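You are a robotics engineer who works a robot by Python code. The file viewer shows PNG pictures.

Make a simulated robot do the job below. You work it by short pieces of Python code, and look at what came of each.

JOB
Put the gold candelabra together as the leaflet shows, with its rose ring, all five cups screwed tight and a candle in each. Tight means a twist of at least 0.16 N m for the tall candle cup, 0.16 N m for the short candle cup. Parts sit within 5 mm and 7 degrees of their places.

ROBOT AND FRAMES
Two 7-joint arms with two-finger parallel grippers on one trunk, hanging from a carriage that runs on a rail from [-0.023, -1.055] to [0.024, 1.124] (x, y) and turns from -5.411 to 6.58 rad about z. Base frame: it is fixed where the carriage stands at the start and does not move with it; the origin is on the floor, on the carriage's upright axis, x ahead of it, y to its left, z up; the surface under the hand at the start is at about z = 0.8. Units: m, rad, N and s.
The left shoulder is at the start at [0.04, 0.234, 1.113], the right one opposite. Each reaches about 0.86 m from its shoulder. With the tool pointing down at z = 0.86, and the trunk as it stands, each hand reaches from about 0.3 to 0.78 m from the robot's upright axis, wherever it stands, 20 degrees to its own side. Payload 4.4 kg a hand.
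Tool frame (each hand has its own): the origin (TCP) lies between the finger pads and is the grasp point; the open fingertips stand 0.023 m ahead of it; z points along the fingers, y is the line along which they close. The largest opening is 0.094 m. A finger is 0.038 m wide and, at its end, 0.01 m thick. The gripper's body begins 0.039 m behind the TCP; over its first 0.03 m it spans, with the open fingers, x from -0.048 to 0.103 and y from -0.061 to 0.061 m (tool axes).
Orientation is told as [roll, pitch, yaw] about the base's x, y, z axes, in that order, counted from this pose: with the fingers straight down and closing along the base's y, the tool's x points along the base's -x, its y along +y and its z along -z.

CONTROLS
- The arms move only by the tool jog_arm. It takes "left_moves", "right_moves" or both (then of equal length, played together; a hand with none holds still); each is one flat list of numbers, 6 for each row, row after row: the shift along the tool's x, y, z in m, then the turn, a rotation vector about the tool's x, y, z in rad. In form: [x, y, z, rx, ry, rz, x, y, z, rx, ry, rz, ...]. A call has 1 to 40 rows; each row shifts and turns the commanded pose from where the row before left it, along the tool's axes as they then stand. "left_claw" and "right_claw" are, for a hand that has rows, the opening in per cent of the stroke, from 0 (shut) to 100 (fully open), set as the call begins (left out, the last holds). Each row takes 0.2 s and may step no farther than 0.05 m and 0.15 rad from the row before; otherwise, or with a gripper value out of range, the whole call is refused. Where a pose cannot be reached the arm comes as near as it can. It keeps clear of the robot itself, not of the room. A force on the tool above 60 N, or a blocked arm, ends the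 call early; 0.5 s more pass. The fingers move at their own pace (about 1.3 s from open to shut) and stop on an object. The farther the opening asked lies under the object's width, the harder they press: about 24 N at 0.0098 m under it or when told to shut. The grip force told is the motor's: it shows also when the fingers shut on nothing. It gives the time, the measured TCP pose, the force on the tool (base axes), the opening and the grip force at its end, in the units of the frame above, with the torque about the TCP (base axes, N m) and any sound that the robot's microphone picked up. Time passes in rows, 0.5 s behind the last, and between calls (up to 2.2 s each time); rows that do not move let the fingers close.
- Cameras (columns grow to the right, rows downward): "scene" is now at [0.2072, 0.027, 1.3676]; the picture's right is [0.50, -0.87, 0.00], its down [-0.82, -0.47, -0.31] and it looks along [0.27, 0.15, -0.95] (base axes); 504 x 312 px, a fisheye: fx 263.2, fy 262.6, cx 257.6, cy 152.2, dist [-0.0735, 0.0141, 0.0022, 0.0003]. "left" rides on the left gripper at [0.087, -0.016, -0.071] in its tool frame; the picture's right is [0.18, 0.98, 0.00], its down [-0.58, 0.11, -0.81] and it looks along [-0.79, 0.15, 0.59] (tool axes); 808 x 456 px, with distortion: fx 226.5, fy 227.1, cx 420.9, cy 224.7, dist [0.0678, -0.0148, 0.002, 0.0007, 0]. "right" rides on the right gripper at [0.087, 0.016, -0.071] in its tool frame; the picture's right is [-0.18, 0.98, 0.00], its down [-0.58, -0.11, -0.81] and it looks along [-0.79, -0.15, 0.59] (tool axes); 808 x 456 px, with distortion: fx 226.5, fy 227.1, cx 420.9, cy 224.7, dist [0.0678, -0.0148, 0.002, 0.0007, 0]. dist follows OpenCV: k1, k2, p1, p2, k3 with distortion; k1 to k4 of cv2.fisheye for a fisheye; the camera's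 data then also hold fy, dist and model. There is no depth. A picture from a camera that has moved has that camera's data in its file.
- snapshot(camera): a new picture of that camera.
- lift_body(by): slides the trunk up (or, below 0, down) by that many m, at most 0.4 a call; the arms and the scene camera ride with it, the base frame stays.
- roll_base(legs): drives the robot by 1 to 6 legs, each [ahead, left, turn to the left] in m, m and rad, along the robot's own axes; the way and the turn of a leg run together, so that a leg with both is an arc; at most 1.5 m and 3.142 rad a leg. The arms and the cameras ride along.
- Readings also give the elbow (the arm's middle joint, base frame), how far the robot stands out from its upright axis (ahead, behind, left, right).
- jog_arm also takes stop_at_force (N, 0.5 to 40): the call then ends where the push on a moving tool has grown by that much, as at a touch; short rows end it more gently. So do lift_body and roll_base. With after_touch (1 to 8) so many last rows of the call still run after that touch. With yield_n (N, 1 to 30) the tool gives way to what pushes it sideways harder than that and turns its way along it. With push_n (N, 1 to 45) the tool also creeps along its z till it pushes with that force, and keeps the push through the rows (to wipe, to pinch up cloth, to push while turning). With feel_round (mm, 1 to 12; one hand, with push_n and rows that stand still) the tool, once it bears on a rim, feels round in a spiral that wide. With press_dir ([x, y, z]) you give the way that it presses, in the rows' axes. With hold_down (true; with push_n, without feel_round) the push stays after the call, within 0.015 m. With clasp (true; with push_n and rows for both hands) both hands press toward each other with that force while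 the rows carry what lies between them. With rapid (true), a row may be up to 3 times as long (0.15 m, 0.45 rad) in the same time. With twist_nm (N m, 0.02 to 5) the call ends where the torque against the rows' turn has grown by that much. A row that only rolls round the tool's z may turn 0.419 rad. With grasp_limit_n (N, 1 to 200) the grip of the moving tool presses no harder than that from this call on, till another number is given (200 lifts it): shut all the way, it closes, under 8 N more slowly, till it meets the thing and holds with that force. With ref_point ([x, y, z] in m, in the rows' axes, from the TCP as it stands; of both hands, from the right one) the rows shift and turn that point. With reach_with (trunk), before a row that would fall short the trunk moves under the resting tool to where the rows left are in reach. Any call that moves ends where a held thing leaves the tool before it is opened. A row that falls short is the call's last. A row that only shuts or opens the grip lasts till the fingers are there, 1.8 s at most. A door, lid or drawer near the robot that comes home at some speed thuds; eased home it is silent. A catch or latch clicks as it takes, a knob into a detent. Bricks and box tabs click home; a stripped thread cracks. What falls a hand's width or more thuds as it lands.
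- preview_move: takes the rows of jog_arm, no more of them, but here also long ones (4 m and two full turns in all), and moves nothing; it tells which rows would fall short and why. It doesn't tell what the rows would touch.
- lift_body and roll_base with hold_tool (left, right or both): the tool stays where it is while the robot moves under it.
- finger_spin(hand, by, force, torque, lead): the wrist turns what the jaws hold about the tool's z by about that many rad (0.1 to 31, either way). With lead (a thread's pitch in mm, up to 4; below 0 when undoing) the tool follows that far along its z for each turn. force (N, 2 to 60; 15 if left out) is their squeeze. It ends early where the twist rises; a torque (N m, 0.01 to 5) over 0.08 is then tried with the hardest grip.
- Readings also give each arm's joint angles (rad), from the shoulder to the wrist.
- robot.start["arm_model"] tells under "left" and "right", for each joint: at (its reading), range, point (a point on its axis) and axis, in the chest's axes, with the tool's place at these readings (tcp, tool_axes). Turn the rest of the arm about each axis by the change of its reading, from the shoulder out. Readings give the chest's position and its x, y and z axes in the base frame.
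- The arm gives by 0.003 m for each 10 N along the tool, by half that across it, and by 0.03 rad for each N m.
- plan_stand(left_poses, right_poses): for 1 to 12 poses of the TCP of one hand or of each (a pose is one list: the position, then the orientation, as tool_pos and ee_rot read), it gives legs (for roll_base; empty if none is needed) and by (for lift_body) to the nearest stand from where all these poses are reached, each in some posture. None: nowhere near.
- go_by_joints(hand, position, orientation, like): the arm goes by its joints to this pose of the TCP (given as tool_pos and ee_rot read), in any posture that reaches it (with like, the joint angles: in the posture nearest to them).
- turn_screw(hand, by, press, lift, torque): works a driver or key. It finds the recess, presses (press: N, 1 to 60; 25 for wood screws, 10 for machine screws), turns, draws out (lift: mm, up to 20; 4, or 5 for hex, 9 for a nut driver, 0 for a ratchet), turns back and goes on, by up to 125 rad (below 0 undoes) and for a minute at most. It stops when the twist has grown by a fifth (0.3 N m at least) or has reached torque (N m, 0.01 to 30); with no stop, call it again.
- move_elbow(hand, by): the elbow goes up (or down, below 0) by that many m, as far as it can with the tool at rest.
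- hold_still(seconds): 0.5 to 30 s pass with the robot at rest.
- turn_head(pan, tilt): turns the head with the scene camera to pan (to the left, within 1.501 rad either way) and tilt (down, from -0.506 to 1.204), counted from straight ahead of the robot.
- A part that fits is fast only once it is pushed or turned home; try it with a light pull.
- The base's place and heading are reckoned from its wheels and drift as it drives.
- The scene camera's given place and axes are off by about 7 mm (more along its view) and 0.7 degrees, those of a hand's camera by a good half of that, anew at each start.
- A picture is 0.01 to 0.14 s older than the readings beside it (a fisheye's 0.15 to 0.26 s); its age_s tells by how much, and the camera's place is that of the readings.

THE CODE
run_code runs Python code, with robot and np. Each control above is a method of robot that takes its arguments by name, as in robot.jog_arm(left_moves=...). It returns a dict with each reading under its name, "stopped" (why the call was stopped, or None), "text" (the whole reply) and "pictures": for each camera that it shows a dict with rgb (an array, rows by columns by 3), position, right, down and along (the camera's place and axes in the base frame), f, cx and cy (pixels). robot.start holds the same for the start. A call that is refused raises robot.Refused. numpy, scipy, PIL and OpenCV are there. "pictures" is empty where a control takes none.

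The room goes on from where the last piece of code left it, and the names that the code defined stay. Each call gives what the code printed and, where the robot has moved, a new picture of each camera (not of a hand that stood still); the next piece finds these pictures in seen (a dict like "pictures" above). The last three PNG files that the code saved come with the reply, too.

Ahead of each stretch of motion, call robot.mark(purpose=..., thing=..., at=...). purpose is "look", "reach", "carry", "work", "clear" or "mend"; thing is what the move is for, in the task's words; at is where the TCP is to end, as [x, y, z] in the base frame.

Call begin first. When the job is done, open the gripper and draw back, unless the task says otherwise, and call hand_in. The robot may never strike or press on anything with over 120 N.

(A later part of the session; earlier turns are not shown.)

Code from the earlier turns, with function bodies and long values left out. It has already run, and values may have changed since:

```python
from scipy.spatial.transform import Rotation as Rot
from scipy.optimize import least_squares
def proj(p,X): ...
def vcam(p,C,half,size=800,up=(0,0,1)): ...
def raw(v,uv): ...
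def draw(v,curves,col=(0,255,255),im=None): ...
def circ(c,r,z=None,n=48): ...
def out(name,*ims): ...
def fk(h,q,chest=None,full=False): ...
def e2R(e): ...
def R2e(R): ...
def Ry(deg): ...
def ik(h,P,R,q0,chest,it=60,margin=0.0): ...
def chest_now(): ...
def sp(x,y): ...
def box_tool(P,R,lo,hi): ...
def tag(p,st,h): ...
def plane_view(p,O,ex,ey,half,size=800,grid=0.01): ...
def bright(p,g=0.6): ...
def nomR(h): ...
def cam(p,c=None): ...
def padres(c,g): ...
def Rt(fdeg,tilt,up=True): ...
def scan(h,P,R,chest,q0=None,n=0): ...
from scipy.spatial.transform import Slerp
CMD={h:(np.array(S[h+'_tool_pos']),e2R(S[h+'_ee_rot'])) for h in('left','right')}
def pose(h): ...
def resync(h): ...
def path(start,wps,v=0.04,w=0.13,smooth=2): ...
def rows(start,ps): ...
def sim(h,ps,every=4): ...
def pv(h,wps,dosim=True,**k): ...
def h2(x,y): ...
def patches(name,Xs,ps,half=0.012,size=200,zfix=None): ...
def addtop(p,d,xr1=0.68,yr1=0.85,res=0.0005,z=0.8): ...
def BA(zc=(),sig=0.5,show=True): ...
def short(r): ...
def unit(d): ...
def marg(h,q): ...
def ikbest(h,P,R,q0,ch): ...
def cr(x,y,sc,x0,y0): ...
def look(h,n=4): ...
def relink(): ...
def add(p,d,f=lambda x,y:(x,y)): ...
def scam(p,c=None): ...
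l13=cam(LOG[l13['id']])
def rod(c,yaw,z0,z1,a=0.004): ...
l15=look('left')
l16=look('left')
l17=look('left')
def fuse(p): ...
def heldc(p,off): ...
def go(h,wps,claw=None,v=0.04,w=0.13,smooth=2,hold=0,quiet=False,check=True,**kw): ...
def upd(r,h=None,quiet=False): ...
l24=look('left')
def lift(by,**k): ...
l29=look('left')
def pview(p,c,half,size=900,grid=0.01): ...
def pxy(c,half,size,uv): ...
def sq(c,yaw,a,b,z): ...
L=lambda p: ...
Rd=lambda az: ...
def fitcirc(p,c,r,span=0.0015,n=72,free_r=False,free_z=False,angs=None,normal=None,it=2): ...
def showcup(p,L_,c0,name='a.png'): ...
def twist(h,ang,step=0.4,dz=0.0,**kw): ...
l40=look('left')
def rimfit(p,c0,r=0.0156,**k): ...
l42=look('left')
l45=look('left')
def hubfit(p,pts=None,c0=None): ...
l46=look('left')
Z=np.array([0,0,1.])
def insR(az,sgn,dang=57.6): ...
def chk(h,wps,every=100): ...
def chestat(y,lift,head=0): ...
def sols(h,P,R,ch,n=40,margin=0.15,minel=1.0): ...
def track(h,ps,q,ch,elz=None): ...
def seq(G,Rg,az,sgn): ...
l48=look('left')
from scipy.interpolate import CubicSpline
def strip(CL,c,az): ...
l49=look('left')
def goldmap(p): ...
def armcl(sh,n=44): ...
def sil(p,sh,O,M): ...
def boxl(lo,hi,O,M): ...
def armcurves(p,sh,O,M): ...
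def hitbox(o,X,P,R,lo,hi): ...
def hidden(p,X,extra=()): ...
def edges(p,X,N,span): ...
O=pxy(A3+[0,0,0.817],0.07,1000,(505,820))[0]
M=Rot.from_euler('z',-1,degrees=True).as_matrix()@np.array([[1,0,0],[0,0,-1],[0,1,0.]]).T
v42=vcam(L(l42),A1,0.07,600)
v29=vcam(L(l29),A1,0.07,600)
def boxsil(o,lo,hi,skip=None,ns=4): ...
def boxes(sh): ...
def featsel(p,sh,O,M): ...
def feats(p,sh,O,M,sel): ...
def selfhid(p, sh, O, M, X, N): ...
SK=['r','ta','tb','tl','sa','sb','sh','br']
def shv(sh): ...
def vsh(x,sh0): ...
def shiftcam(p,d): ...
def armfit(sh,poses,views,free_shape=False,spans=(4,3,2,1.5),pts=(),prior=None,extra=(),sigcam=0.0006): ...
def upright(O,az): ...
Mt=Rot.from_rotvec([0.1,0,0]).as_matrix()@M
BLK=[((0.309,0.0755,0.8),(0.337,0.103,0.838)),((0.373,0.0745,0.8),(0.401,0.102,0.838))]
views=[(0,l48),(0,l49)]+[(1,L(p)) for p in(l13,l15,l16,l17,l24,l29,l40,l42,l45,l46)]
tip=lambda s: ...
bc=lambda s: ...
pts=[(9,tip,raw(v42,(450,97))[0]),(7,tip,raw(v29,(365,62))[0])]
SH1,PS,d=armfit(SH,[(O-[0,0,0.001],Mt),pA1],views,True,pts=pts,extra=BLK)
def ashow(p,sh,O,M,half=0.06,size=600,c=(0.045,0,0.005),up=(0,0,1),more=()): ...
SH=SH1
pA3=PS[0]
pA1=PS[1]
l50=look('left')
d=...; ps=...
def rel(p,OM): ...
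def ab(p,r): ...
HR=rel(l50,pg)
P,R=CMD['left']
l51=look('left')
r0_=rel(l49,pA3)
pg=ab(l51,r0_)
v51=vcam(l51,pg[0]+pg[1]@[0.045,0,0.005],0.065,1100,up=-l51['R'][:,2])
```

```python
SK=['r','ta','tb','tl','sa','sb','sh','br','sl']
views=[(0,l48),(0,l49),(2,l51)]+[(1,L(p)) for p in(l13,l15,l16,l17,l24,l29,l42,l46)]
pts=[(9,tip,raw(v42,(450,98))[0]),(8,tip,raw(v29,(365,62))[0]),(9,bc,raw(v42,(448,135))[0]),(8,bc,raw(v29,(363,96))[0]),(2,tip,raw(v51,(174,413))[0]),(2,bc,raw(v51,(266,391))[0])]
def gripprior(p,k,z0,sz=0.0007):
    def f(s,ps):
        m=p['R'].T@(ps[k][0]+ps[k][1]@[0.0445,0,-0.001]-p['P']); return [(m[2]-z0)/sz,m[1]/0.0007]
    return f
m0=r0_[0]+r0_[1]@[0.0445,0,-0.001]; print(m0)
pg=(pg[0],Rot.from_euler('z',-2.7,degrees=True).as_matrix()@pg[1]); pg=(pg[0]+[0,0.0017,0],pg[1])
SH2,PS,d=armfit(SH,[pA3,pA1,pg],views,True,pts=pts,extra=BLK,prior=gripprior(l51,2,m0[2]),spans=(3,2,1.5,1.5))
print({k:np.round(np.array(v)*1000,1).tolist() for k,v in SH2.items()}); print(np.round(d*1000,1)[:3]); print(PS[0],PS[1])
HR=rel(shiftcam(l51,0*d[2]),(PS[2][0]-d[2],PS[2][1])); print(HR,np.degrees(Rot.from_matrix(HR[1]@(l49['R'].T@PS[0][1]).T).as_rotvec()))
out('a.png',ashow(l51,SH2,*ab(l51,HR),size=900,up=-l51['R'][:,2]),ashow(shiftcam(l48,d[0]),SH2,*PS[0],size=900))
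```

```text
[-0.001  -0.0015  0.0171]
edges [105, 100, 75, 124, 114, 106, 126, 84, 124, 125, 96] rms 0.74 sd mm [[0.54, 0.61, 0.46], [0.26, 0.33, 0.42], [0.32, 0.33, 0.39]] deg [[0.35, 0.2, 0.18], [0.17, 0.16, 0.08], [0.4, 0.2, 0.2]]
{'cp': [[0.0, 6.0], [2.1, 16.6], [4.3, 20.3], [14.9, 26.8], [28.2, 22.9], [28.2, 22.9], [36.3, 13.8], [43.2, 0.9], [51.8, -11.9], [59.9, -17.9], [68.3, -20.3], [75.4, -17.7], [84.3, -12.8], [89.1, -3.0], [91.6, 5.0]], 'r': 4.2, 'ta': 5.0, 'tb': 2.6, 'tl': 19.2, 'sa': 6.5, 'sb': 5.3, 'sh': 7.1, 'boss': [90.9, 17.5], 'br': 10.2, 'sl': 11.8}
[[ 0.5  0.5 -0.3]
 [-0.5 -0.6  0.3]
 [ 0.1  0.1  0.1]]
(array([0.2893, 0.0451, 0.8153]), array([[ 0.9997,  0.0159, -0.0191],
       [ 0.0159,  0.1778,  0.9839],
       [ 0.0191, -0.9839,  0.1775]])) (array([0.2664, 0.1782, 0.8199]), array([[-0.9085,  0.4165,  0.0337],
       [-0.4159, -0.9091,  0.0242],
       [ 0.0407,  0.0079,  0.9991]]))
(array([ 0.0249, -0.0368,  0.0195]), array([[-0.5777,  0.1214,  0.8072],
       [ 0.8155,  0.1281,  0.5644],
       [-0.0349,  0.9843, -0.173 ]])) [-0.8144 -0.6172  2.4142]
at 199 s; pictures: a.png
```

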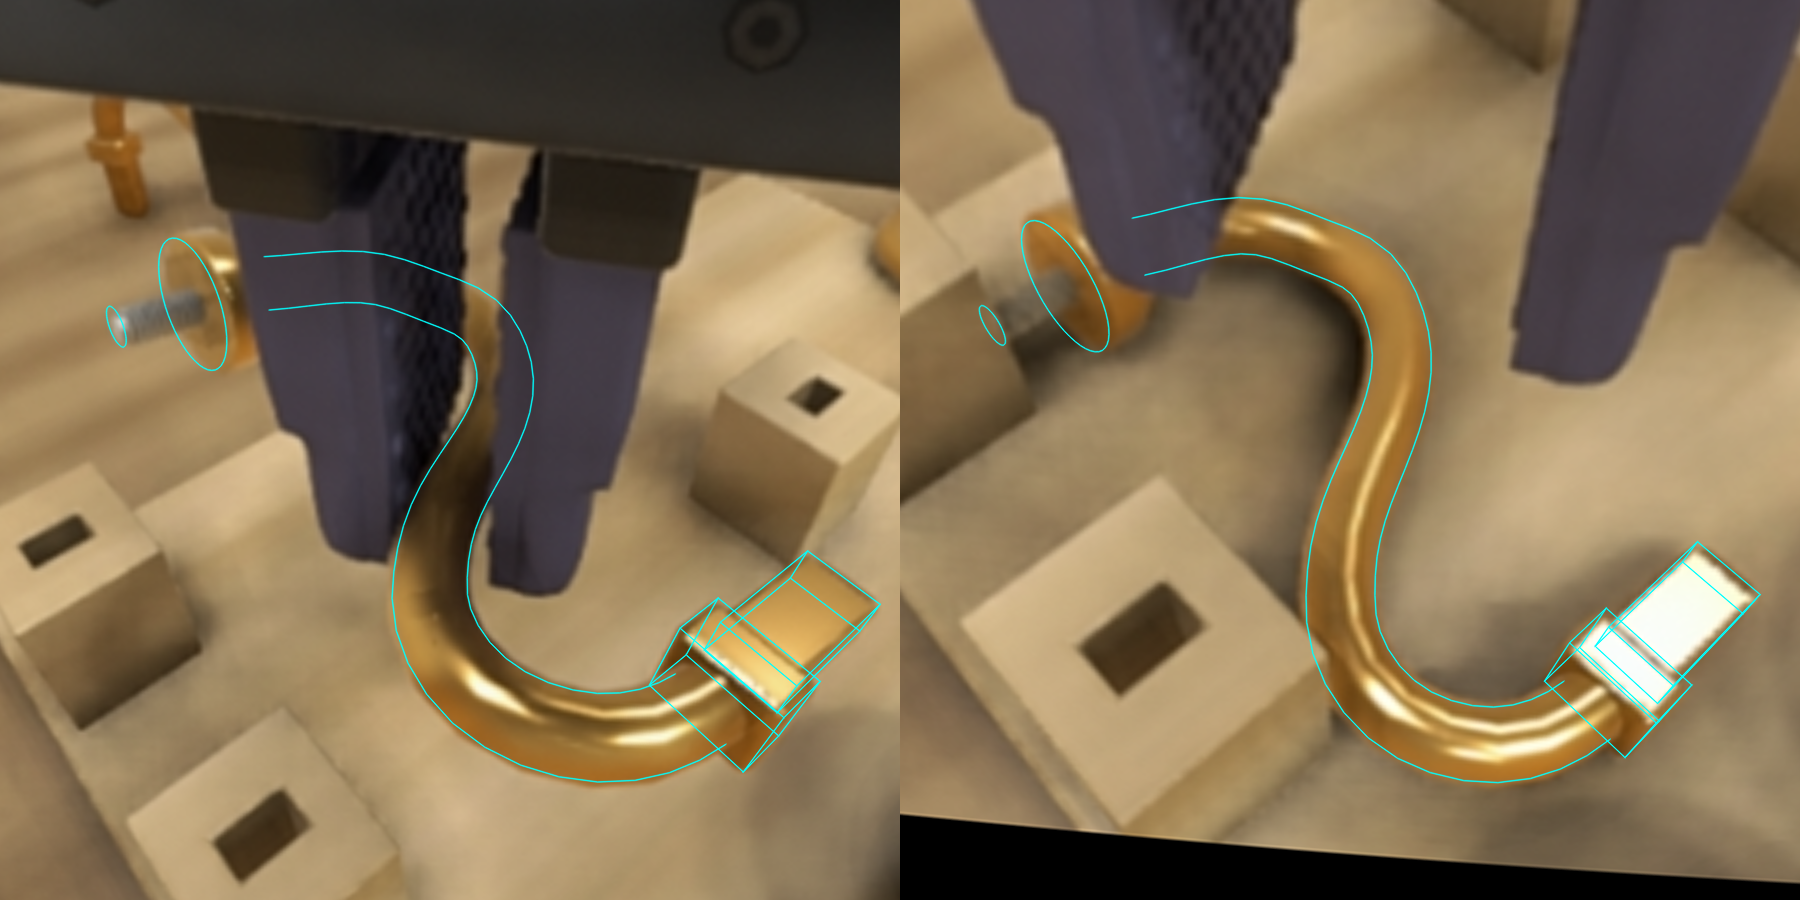

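```python
C_,_=armcl(SH2,15); s_=np.r_[0,np.cumsum(np.linalg.norm(np.diff(np.delete(SH2['cp'],5,0),axis=0),axis=1))]
SH=dict(SH2); SH['cp']=CubicSpline(s_,np.delete(SH2['cp'],5,0))(np.linspace(0,s_[-1],14)); pA1=PS[1]
def toolfor(OM,hr):
    R=OM[1]@hr[1].T; return OM[0]-R@hr[0],R
HUB=np.array([0.3415,0.3268,0.974]); HY=-30.0
def slotpose(az,dz=0,du=0,dv=0): u=unit(az); return upright(HUB+(0.0185+du)*u+dv*np.cross(Z,u)+[0,0,dz],az)
Pa,Ra=toolfor(slotpose(-30,0.05,0.02,-0.06),HR); Pb,Rb=toolfor(slotpose(-30,0.039,0.004,-0.002),HR); print(Pa,Pb,Rb)
P,R=CMD['left']
wp=[(P+[0.01,0.04,0.07],Slerp([0,1],Rot.from_matrix([R,Rb]))(0.2).as_matrix()),(Pa,Ra),(Pb,Rb,0.02)]
ps=path(CMD['left'],wp); sim('left',ps,5)
go('left',wp,v=0.035)
l52=look('left'); s11=look('scene')
def hubcurves(c=None,yaw=None):
    c=HUB if c is None else c; yaw=HY if yaw is None else yaw
    return [sq(c,yaw,.029,.029,c[2])]+[sq(c+0.0185*unit(yaw+90*k),yaw+90*k,.0054,.0033,c[2]) for k in range(4)]
v52=vcam(l52,HUB+[0.01,-0.005,0.012],0.055,1000)
out('a.png',draw(v52,hubcurves(),(255,0,0),draw(v52,armcurves(v52,SH,*ab(l52,HR)))))
```

```text
[0.3751 0.2179 1.0281] [0.3903 0.2762 1.0171] [[-0.4396  0.7703  0.4619]
 [ 0.394  -0.2968  0.8699]
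 [ 0.8072  0.5644 -0.173 ]]
0 [0.3339 0.0482 0.9018] [ 0.6   1.01 -0.97  2.01  1.02 -1.54 -0.34] 0.0002 elbow [0.06 0.22 1.09]
5 [0.3519 0.1213 0.9819] [ 0.77  1.09 -1.07  2.13  0.6  -1.78 -0.46] 0.0 elbow [0.06 0.23 1.13]
10 [0.369  0.1924 1.0159] [ 0.82  1.16 -1.26  2.09 -0.01 -1.75 -0.63] 0.0 elbow [0.05 0.24 1.15]
15 [0.3891 0.2714 1.018 ] [ 0.83  1.22 -1.31  1.88 -0.22 -1.52 -0.63] 0.0 elbow [0.03 0.25 1.16]
16 [0.3903 0.2762 1.0171] [ 0.83  1.22 -1.31  1.87 -0.22 -1.51 -0.63] 0.0 elbow [0.03 0.25 1.16]
t 203.5  chest z 1.265
  left [0.3894, 0.2755, 1.0173] [1.278, 0.936, -0.73] F [-1.0, 0.2, -0.1] T [-0.03, 0.03, -0.01] w 0.0105 24.3 q [ 0.84  1.22 -1.32  1.87 -0.22 -1.5  -0.62]
  err [-0.9 -0.7  0.2] [-0.0002 -0.0043 -0.003 ]
left pic 65 tool-cmd [-0.9 -0.7  0.2] cam-cmd [-1.3 -0.8 -0.6] fk-cmd [-2.  -1.6  0.3]
at 204 s; pictures: scene, left, a.png
```

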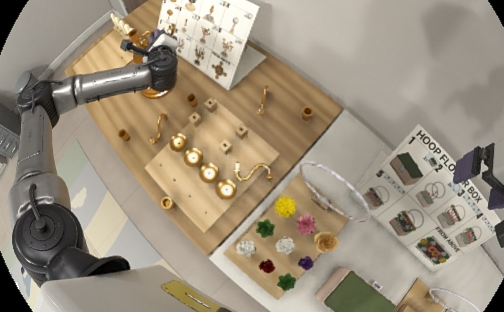

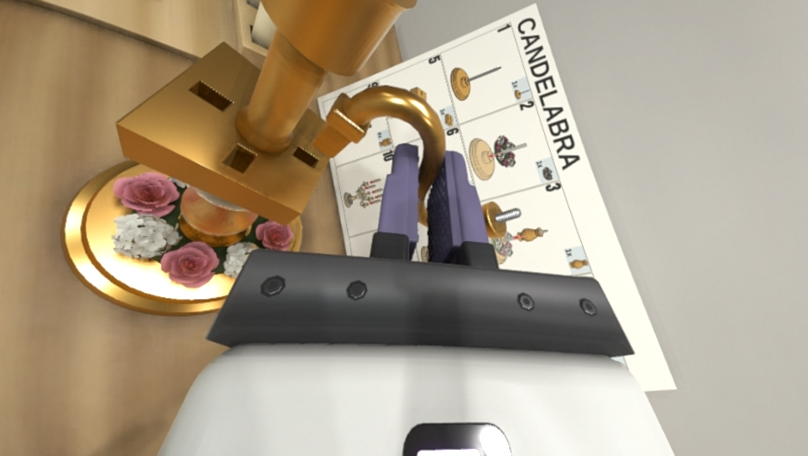

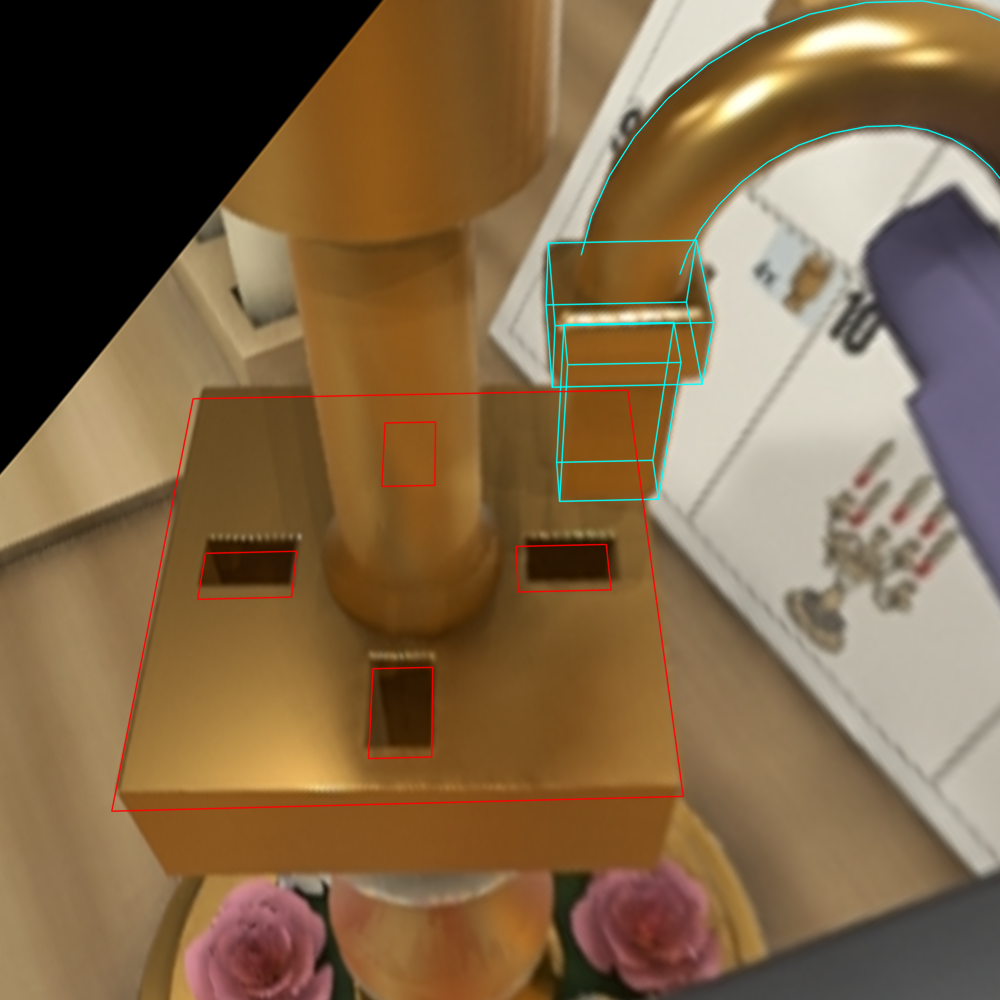

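```python
SL=[0.0186,0.0056,0.0036]
def hubpt(k,g):
    # k=('c',i,j) corner, or ('s',slot,i,j); hub axes: a = azimuth HY, b = HY+90
    if k[0]=='c': return np.array([k[1]*.029,k[2]*.029])
    _,s,i,j=k; c,sn=np.cos(s*np.pi/2),np.sin(s*np.pi/2); a,b=g[0]+i*g[1],j*g[2]; return np.array([a*c-b*sn,a*sn+b*c])
def hubfit(v,d,freeg=False,sz=0.001):
    ks=list(d); uv=np.array([d[k] for k in ks],float)
    def f(x):
        Q=np.array([hubpt(k,x[4:]) for k in ks]); X=x[:3]+Q[:,:1]*unit(x[3])+Q[:,1:]*unit(x[3]+90)
        return np.r_[(proj(v,X)-uv).ravel()/2,(x[2]-0.974)/sz,(x[4:]-SL)/(0.001 if freeg else 1e-6)]
    s=least_squares(f,np.r_[HUB,HY,SL],x_scale=[.001]*3+[1]+[.001]*3); print('hub',s.x,'rms px',round(2*np.sqrt(np.mean(s.fun[:-4]**2)),1)); return s.x
x=hubfit(v52,{('c',-1,1):(202,387),('c',-1,-1):(119,795),('c',1,-1):(680,788),('s',2,1,-1):(204,541),('s',2,-1,-1):(298,540),('s',2,-1,1):(294,585),('s',2,1,1):(199,586),('s',0,-1,1):(524,537),('s',0,1,1):(615,536),('s',0,1,-1):(618,581),('s',0,-1,-1):(527,582),('s',3,-1,-1):(369,659),('s',3,-1,1):(436,658),('s',3,1,1):(435,748),('s',3,1,-1):(366,749)},True)
HUB=x[:3].copy(); HY=x[3]; SL=list(x[4:])
def slotpose(az,dz=0,du=0,dv=0): u=unit(az); return upright(HUB+(SL[0]+du)*u+dv*np.cross(Z,u)+[0,0,dz],az)
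def tenerr(p,az,hr):
    O,M=ab(p,hr); O0,M0=slotpose(az); t=O+M@[0,0,-SH['tl']]; e=M0.T@(t-O0); a=np.degrees(Rot.from_matrix(M0.T@M).as_rotvec())
    print('tenon tip vs slot (u,v,w) mm',np.round(e*1000,1),'tilt deg',np.round(a,1)); return M0@e
def hubcurves(): return [sq(HUB,HY,.029,.029,HUB[2])]+[sq(HUB+SL[0]*unit(HY+90*k),HY+90*k,SL[1],SL[2],HUB[2]) for k in range(4)]
tenerr(l52,HY,HR)
Pb,Rb=toolfor(slotpose(HY,0.0235),HR); comp=CMD['left'][0]-l52['P']; comp[2]=0
go('left',[(Pb+comp+[0,0,0.008],Rb),(Pb+comp,Rb)],v=0.005,smooth=1)
l53=look('left'); e=tenerr(l53,HY,HR)
def insshow(p,az,hr,name='a.png',half=0.035):
    v=vcam(p,slotpose(az)[0]+[0,0,0.008],half,800); out(name,draw(v,hubcurves(),(255,0,0),draw(v,armcurves(v,SH,*ab(p,hr)))),v); return v
v53=insshow(l53,HY,HR)
```

```text
hub [  0.3427   0.328    0.9738 -30.8552   0.019    0.0055   0.0035] rms px 1.7
tenon tip vs slot (u,v,w) mm [ 2.6 -4.4 19.7] tilt deg [ 0.1 -0.2  0.8]
t 204.8  chest z 1.265
  left [0.3895, 0.2813, 1.002] [1.275, 0.936, -0.737] F [0.6, 1.2, -1.1] T [0.05, 0.0, -0.02] w 0.0105 23.9 q [ 0.82  1.21 -1.33  1.84 -0.24 -1.47 -0.59]
  err [-0.4  0.4  0.6] [-0.0015 -0.0031  0.0073]
left pic 67 tool-cmd [-0.4  0.4  0.6] cam-cmd [-0.8 -0.4 -1.2] fk-cmd [-1.1 -1.7 -0. ]
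tenon tip vs slot (u,v,w) mm [-0.   0.6  3.9] tilt deg [ 0.  -0.1  0.4]
at 205 s; pictures: scene, left, a.png
```

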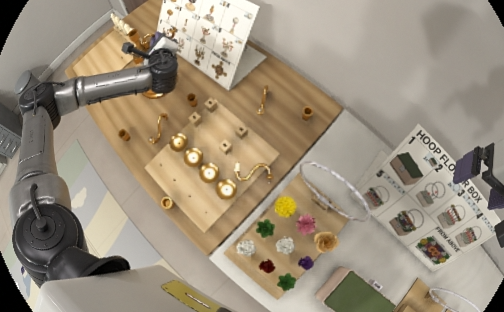

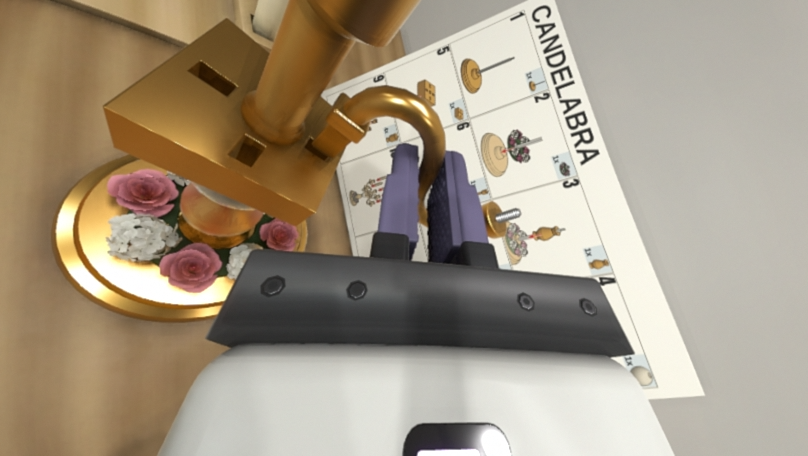

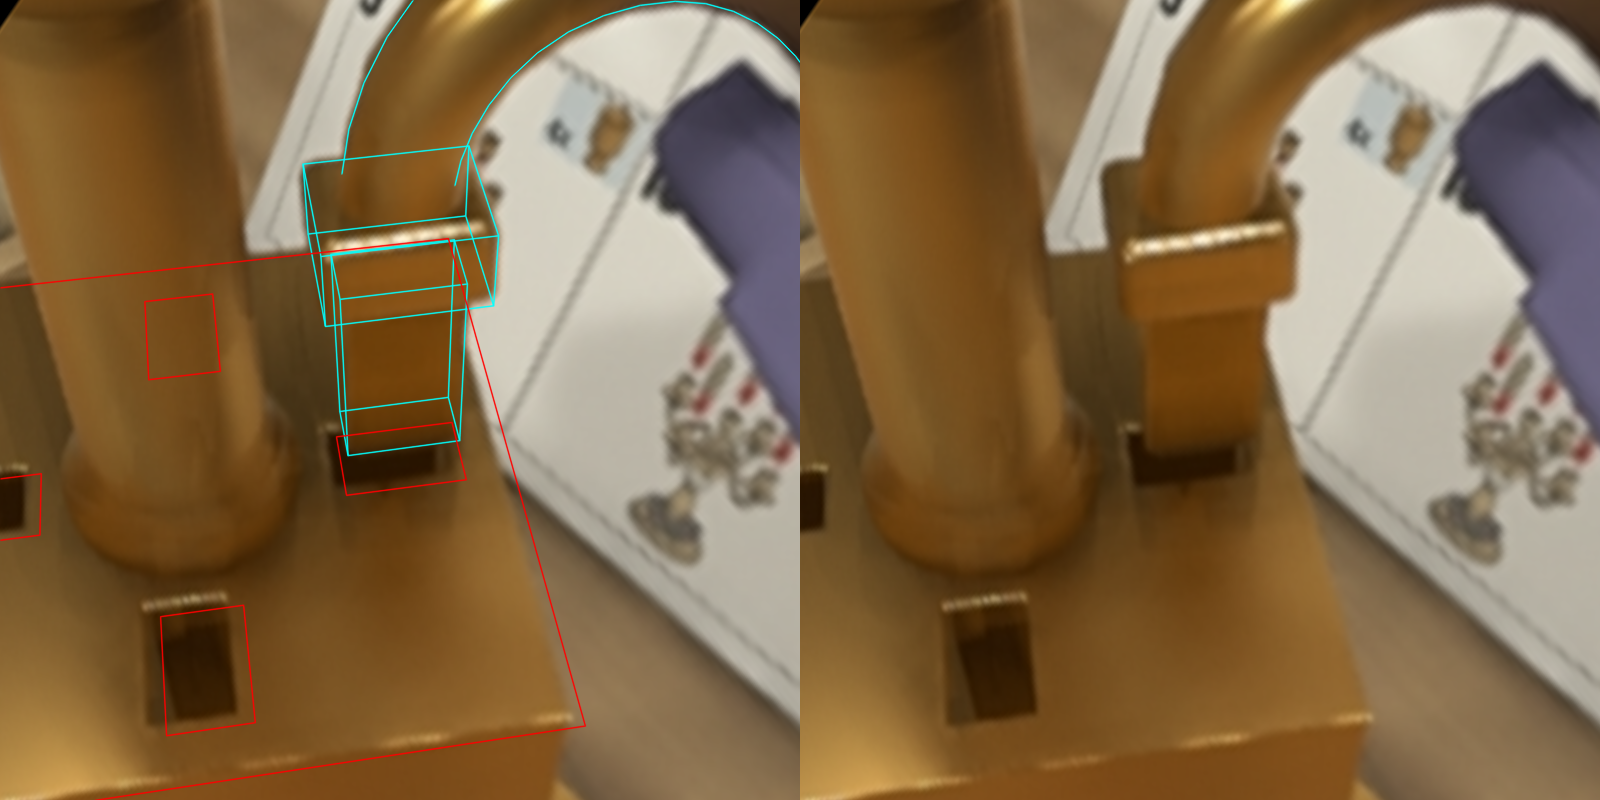

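```python
P,R=CMD['left']; P=P-0.001*unit(HY)
r=go('left',[(P+[0,0,-0.001],R),(P+[0,0,-0.028],R)],v=0.003,smooth=0,stop_at_force=6)
l54=look('left'); e=tenerr(l54,HY,HR); v54=insshow(l54,HY,HR)
```

```text
t 207.1 STOP stopped in row 9 (left hand): the force on the tool changed by as much as was asked; the commanded pose now li chest z 1.2649
  left [0.3872, 0.2812, 0.9818] [1.274, 0.937, -0.747] F [-0.2, -0.9, -1.5] T [-0.04, -0.06, -0.01] w 0.0104 23.7 q [ 0.78  1.19 -1.34  1.8  -0.26 -1.45 -0.56]
  err [-1.8 -0.2  0. ] [-0.0013 -0.002  -0.0019]
left pic 68 tool-cmd [-1.8 -0.2  0. ] cam-cmd [-0.5 -0.3 -0.3] fk-cmd [-1.8 -1.4 -0.5]
tenon tip vs slot (u,v,w) mm [ -1.3   0.5 -15.5] tilt deg [-0.  -0.1 -0.1]
at 207 s; pictures: scene, left, a.png
```

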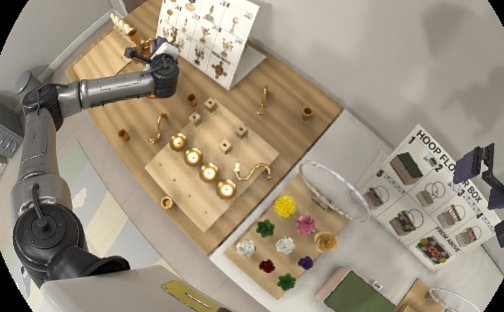

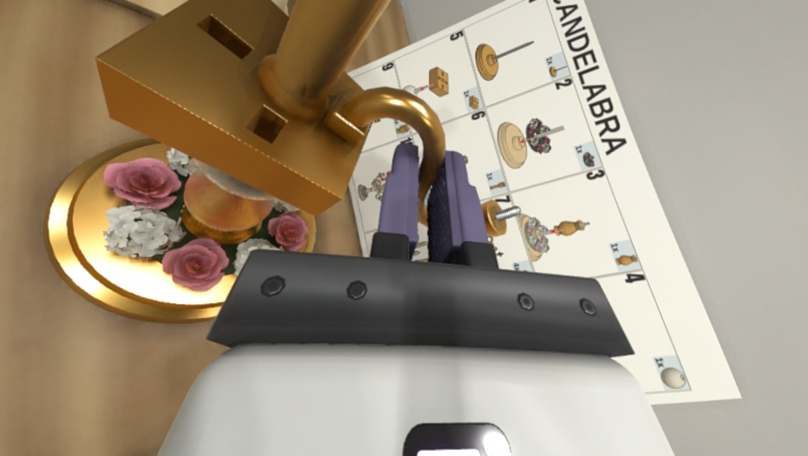

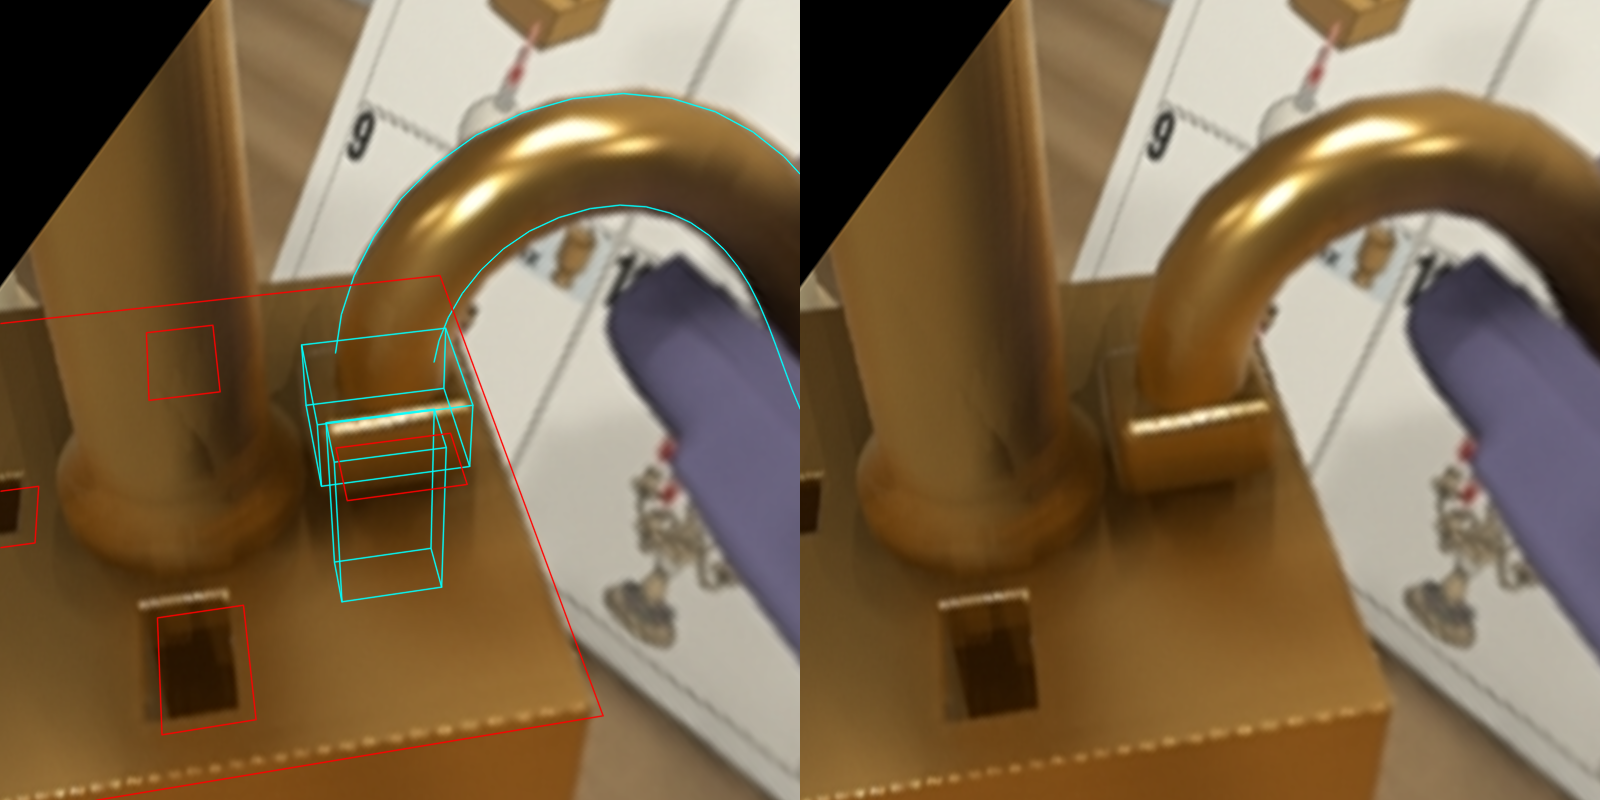

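```python
robot.mark(purpose='work',thing='candelabra arm 1',at=[0.387,0.281,0.978])
P,R=CMD['left']
r=go('left',[(P+[0,0,-0.007],R)],v=0.001,smooth=0,stop_at_force=16)
l55=look('left'); e=tenerr(l55,HY,HR); v55=insshow(l55,HY,HR)
```

```text
t 208.7  chest z 1.2651
  left [0.3875, 0.281, 0.9787] [1.289, 0.946, -0.731] F [-2.1, -2.2, 8.6] T [0.26, 0.15, 0.07] w 0.0104 24.1 q [ 0.78  1.18 -1.34  1.79 -0.28 -1.46 -0.56]
  err [-1.5 -0.4  3.9] [ 0.0113 -0.0013  0.002 ]
left pic 69 tool-cmd [-1.5 -0.4  3.9] cam-cmd [-0.7 -0.6  4.4] fk-cmd [-0.8 -1.2  5.9]
tenon tip vs slot (u,v,w) mm [ -1.3   0.4 -17.7] tilt deg [0.6 0.3 0. ]
at 209 s; pictures: scene, a.png
```

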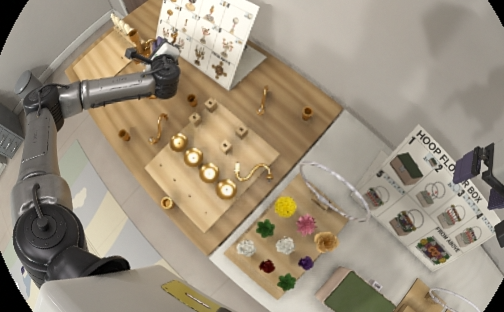

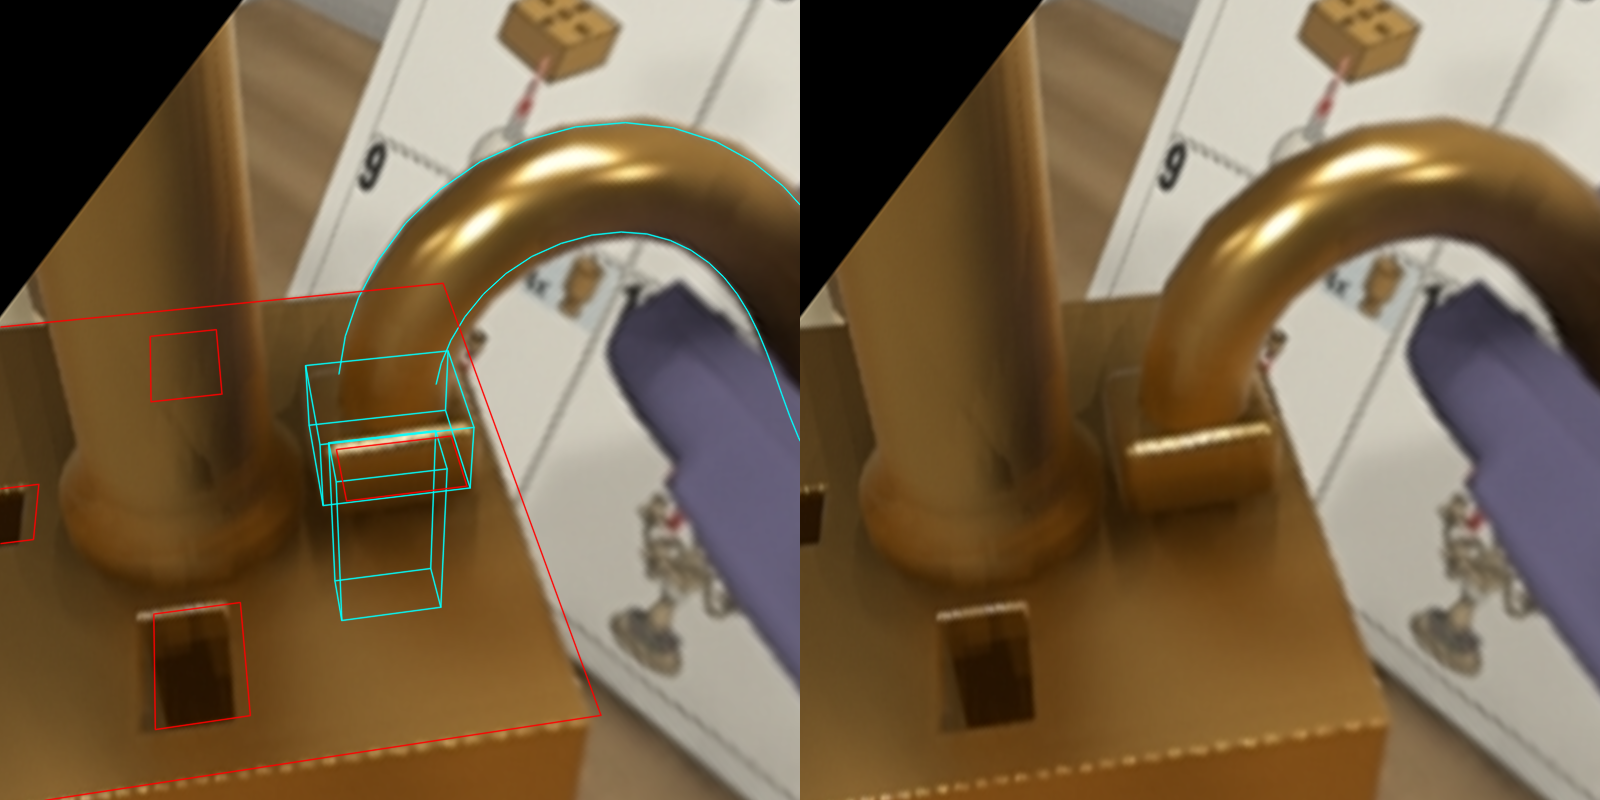

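```python
P,R=CMD['left']
r=go('left',[(P+[0,0,-0.005],R)],v=0.001,smooth=0,stop_at_force=12,hold=2)
l56=look('left'); e=tenerr(l56,HY,HR)
ims=[]
for p in(l54,l55,l56):
    v=vcam(bright(p,0.6),slotpose(HY)[0]+[-0.006,-0.003,0.002],0.024,600); ims.append(v)
out('a.png',*ims); VV=ims
```

```text
t 210.4 STOP stopped in row 6 (left hand): the force on the tool changed by as much as was asked; the commanded pose now li chest z 1.2648
  left [0.3876, 0.281, 0.9783] [1.319, 0.948, -0.709] F [1.1, 0.3, 2.2] T [0.03, -0.08, -0.04] w 0.0105 23.9 q [ 0.78  1.18 -1.34  1.79 -0.3  -1.47 -0.55]
  err [-1.4 -0.4  8.5] [0. 0. 0.]
left pic 70 tool-cmd [-1.4 -0.4  8.5] cam-cmd [-0.5 -0.2  7.8] fk-cmd [-1.6 -1.2 10. ]
tenon tip vs slot (u,v,w) mm [ -1.2   1.1 -18.4] tilt deg [ 1.5  0.3 -0. ]
at 210 s; pictures: scene, a.png
```

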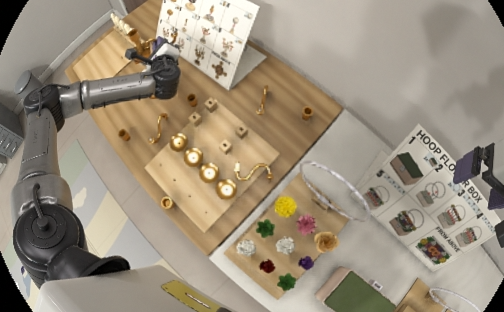

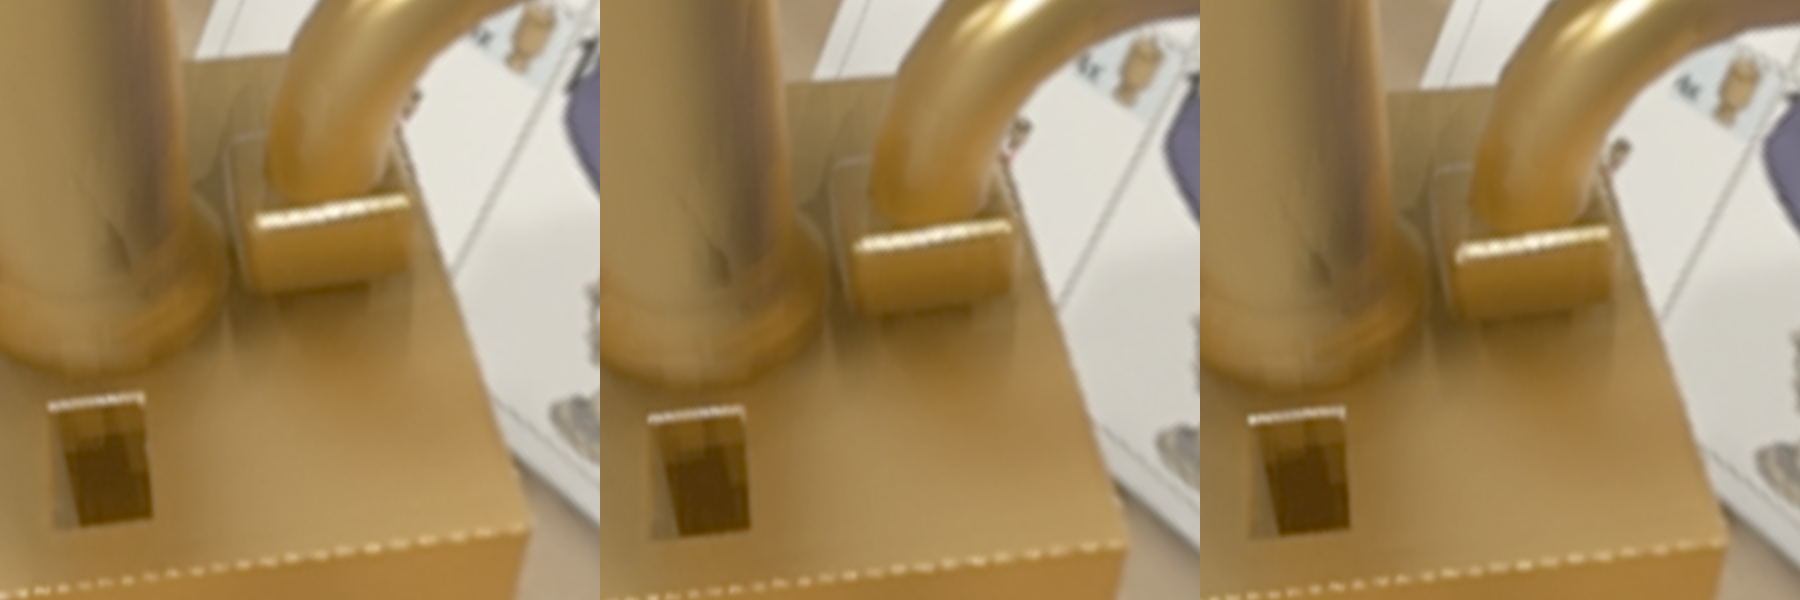

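```python
Rb=CMD['left'][1] if False else Rb
CMD['left']=(np.array([P[0],P[1],l56['P'][2]]),Rb)
r=go('left',[(CMD['left'][0]+[0,0,0.005],Rb)],v=0.001,smooth=0,stop_at_force=7,hold=3)
l57=look('left'); e=tenerr(l57,HY,HR)
out('a.png',VV[2],vcam(bright(l57,0.6),slotpose(HY)[0]+[-0.006,-0.003,0.002],0.024,600))
```

```text
t 212.2  chest z 1.265
  left [0.3889, 0.2816, 0.9826] [1.309, 0.948, -0.714] F [0.3, -0.6, -1.4] T [-0.08, -0.07, -0.01] w 0.0105 23.8 q [ 0.78  1.19 -1.33  1.8  -0.29 -1.47 -0.56]
  err [-0.1  0.2 -0.3] [ 0.0214 -0.0075  0.0028]
left pic 71 tool-cmd [-0.1  0.2 -0.3] cam-cmd [-2.3 -1.5 -0.8] fk-cmd [-2.4 -0.8  0.2]
tenon tip vs slot (u,v,w) mm [ -1.3   0.5 -14.1] tilt deg [1.3 0.3 0.1]
at 212 s; pictures: scene, left, a.png
```

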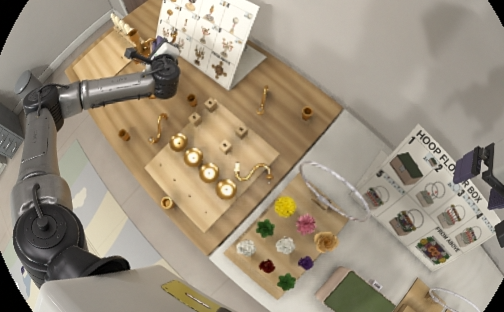

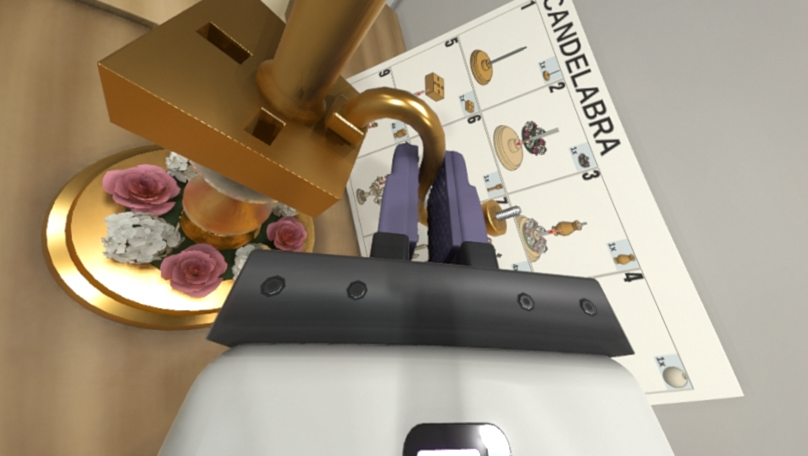

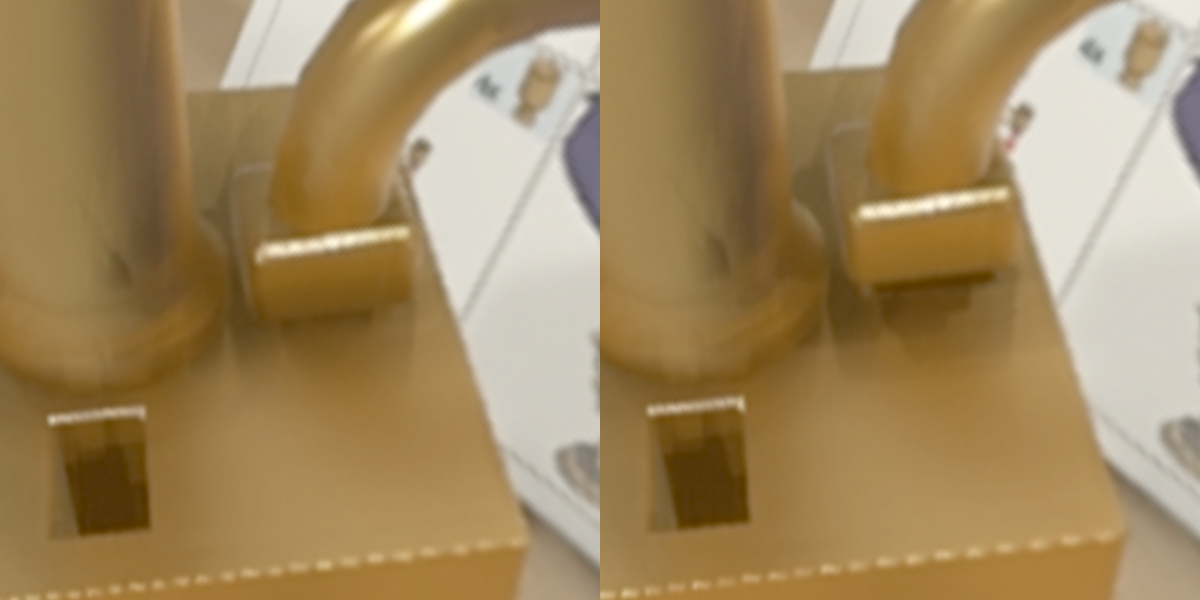

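```python
CMD['left']=(CMD['left'][0],l57['R'])
P=CMD['left'][0]
go('left',[(P+[0,0,0.004],Rb),(P+[0,0,0.0175],Rb)],v=0.005,smooth=1)
l58=look('left'); e=tenerr(l58,HY,HR); v58=insshow(l58,HY,HR)
```

```text
t 213.7  chest z 1.265
  left [0.3878, 0.2799, 0.9999] [1.265, 0.939, -0.755] F [1.2, -0.3, -0.6] T [0.0, 0.03, 0.02] w 0.0104 24.0 q [ 0.8   1.22 -1.31  1.84 -0.24 -1.46 -0.6 ]
  err [-1.2 -1.5 -0.5] [-0.0038  0.0031 -0.0026]
left pic 72 tool-cmd [-1.2 -1.5 -0.5] cam-cmd [-1.2 -1.4 -1.2] fk-cmd [-1.7 -2.1  0.5]
tenon tip vs slot (u,v,w) mm [-0.7 -0.7  2.4] tilt deg [-0.3  0.  -0.1]
at 214 s; pictures: scene, left, a.png
```

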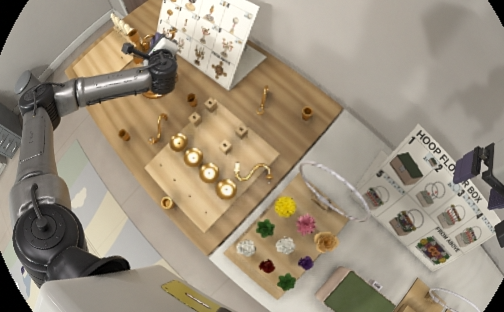

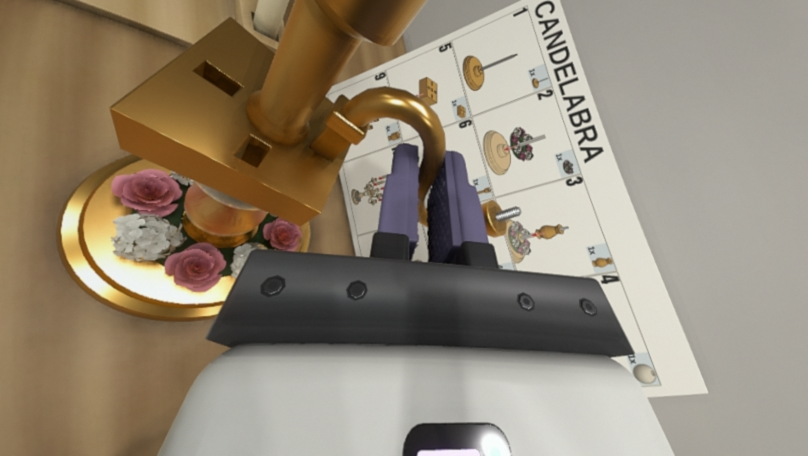

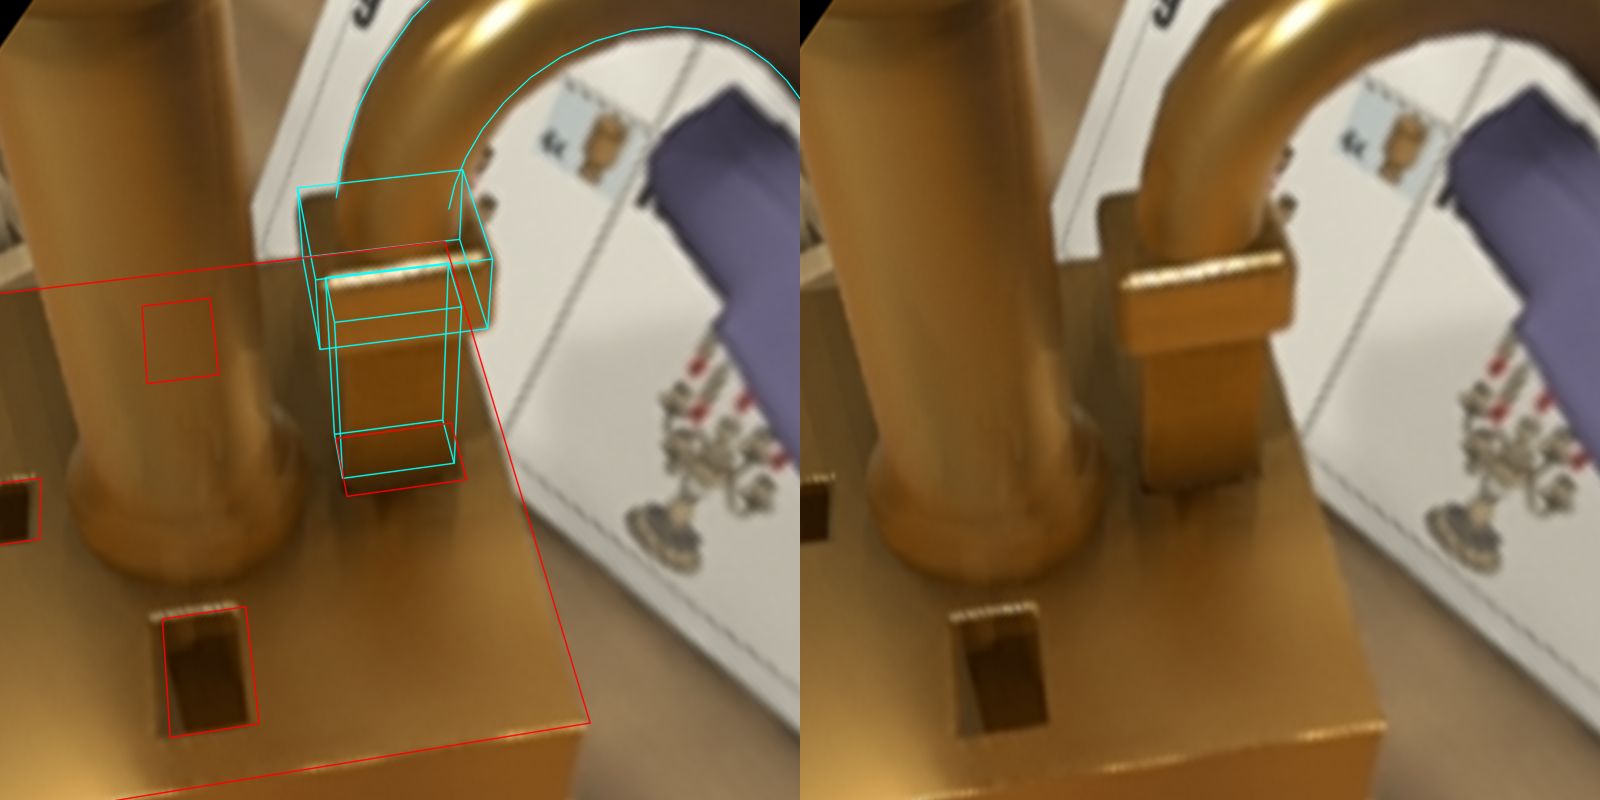

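```python
P,R=CMD['left']; P=P+0.0005*np.cross(Z,unit(HY))
r=go('left',[(P-[0,0,0.001],R),([P[0],P[1],0.982],R),([P[0],P[1],0.971],R,0.002)],v=0.004,smooth=0,stop_at_force=25,hold=3)
l59=look('left'); e=tenerr(l59,HY,HR); print(r['text'][-400:] if 'sound' in r['text'] else '',r.get('left_mean force'))
ims=[vcam(bright(l59,0.6),slotpose(HY)[0]+[-0.006,-0.003,0.002],0.024,450)]
if not r['stopped']:
  for z in(0.9785,0.9802,0.982):
    r=go('left',[([P[0],P[1],z],R)],v=0.003,smooth=0,hold=3,quiet=True); p=look('left'); print(z,r.get('left_mean force'),r['left_torque']); tenerr(p,HY,HR)
    ims.append(vcam(bright(p,0.6),slotpose(HY)[0]+[-0.006,-0.003,0.002],0.024,450))
    if r['left_mean force'][2]<-3: break
out('a.png',*ims)
```

```text
t 216.6  chest z 1.2653
  left [0.3882, 0.282, 0.98] [1.306, 0.955, -0.715] F [-3.2, -4.0, 21.4] T [0.59, 0.2, 0.09] w 0.0106 23.8 q [ 0.77  1.18 -1.32  1.79 -0.3  -1.47 -0.56]
  err [-1.1  0.2  9. ] [ 0.0247 -0.001   0.0041]
left pic 73 tool-cmd [-1.1  0.2  9. ] cam-cmd [-0.7 -0.8  6.5] fk-cmd [-0.4  0.5  8.8]
tenon tip vs slot (u,v,w) mm [ -1.4   1.3 -17.4] tilt deg [1.2 0.7 0.2]
 [-2.78, -4.17, 20.62]
left pic 74 tool-cmd [-1.9 -0.4  1.9] cam-cmd [-0.6 -1.8 -0. ] fk-cmd [0.1 0.5 1.6]
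0.9785 [-0.82, 0.6, 2.91] [0.13, -0.03, -0.04]
tenon tip vs slot (u,v,w) mm [ -1.    0.3 -17.4] tilt deg [ 0.2  0.2 -0.1]
left pic 75 tool-cmd [-1.9 -0.4  0.4] cam-cmd [ 0.  -2.3 -1.4] fk-cmd [-0.3  0.6  0.3]
0.9802 [-1.7, 0.95, 0.4] [0.01, -0.05, -0.01]
tenon tip vs slot (u,v,w) mm [ -0.6   0.  -17.3] tilt deg [-0.1  0.1  0. ]
left pic 76 tool-cmd [-1.  -0.7  0.4] cam-cmd [-1.6 -1.2 -1.4] fk-cmd [-0.3 -0.5  1.2]
0.982 [0.1, 0.29, -1.61] [-0.04, -0.01, -0.02]
tenon tip vs slot (u,v,w) mm [ -1.1   0.3 -15.6] tilt deg [-0.2  0.1 -0.1]
at 220 s; pictures: scene, left, a.png
```

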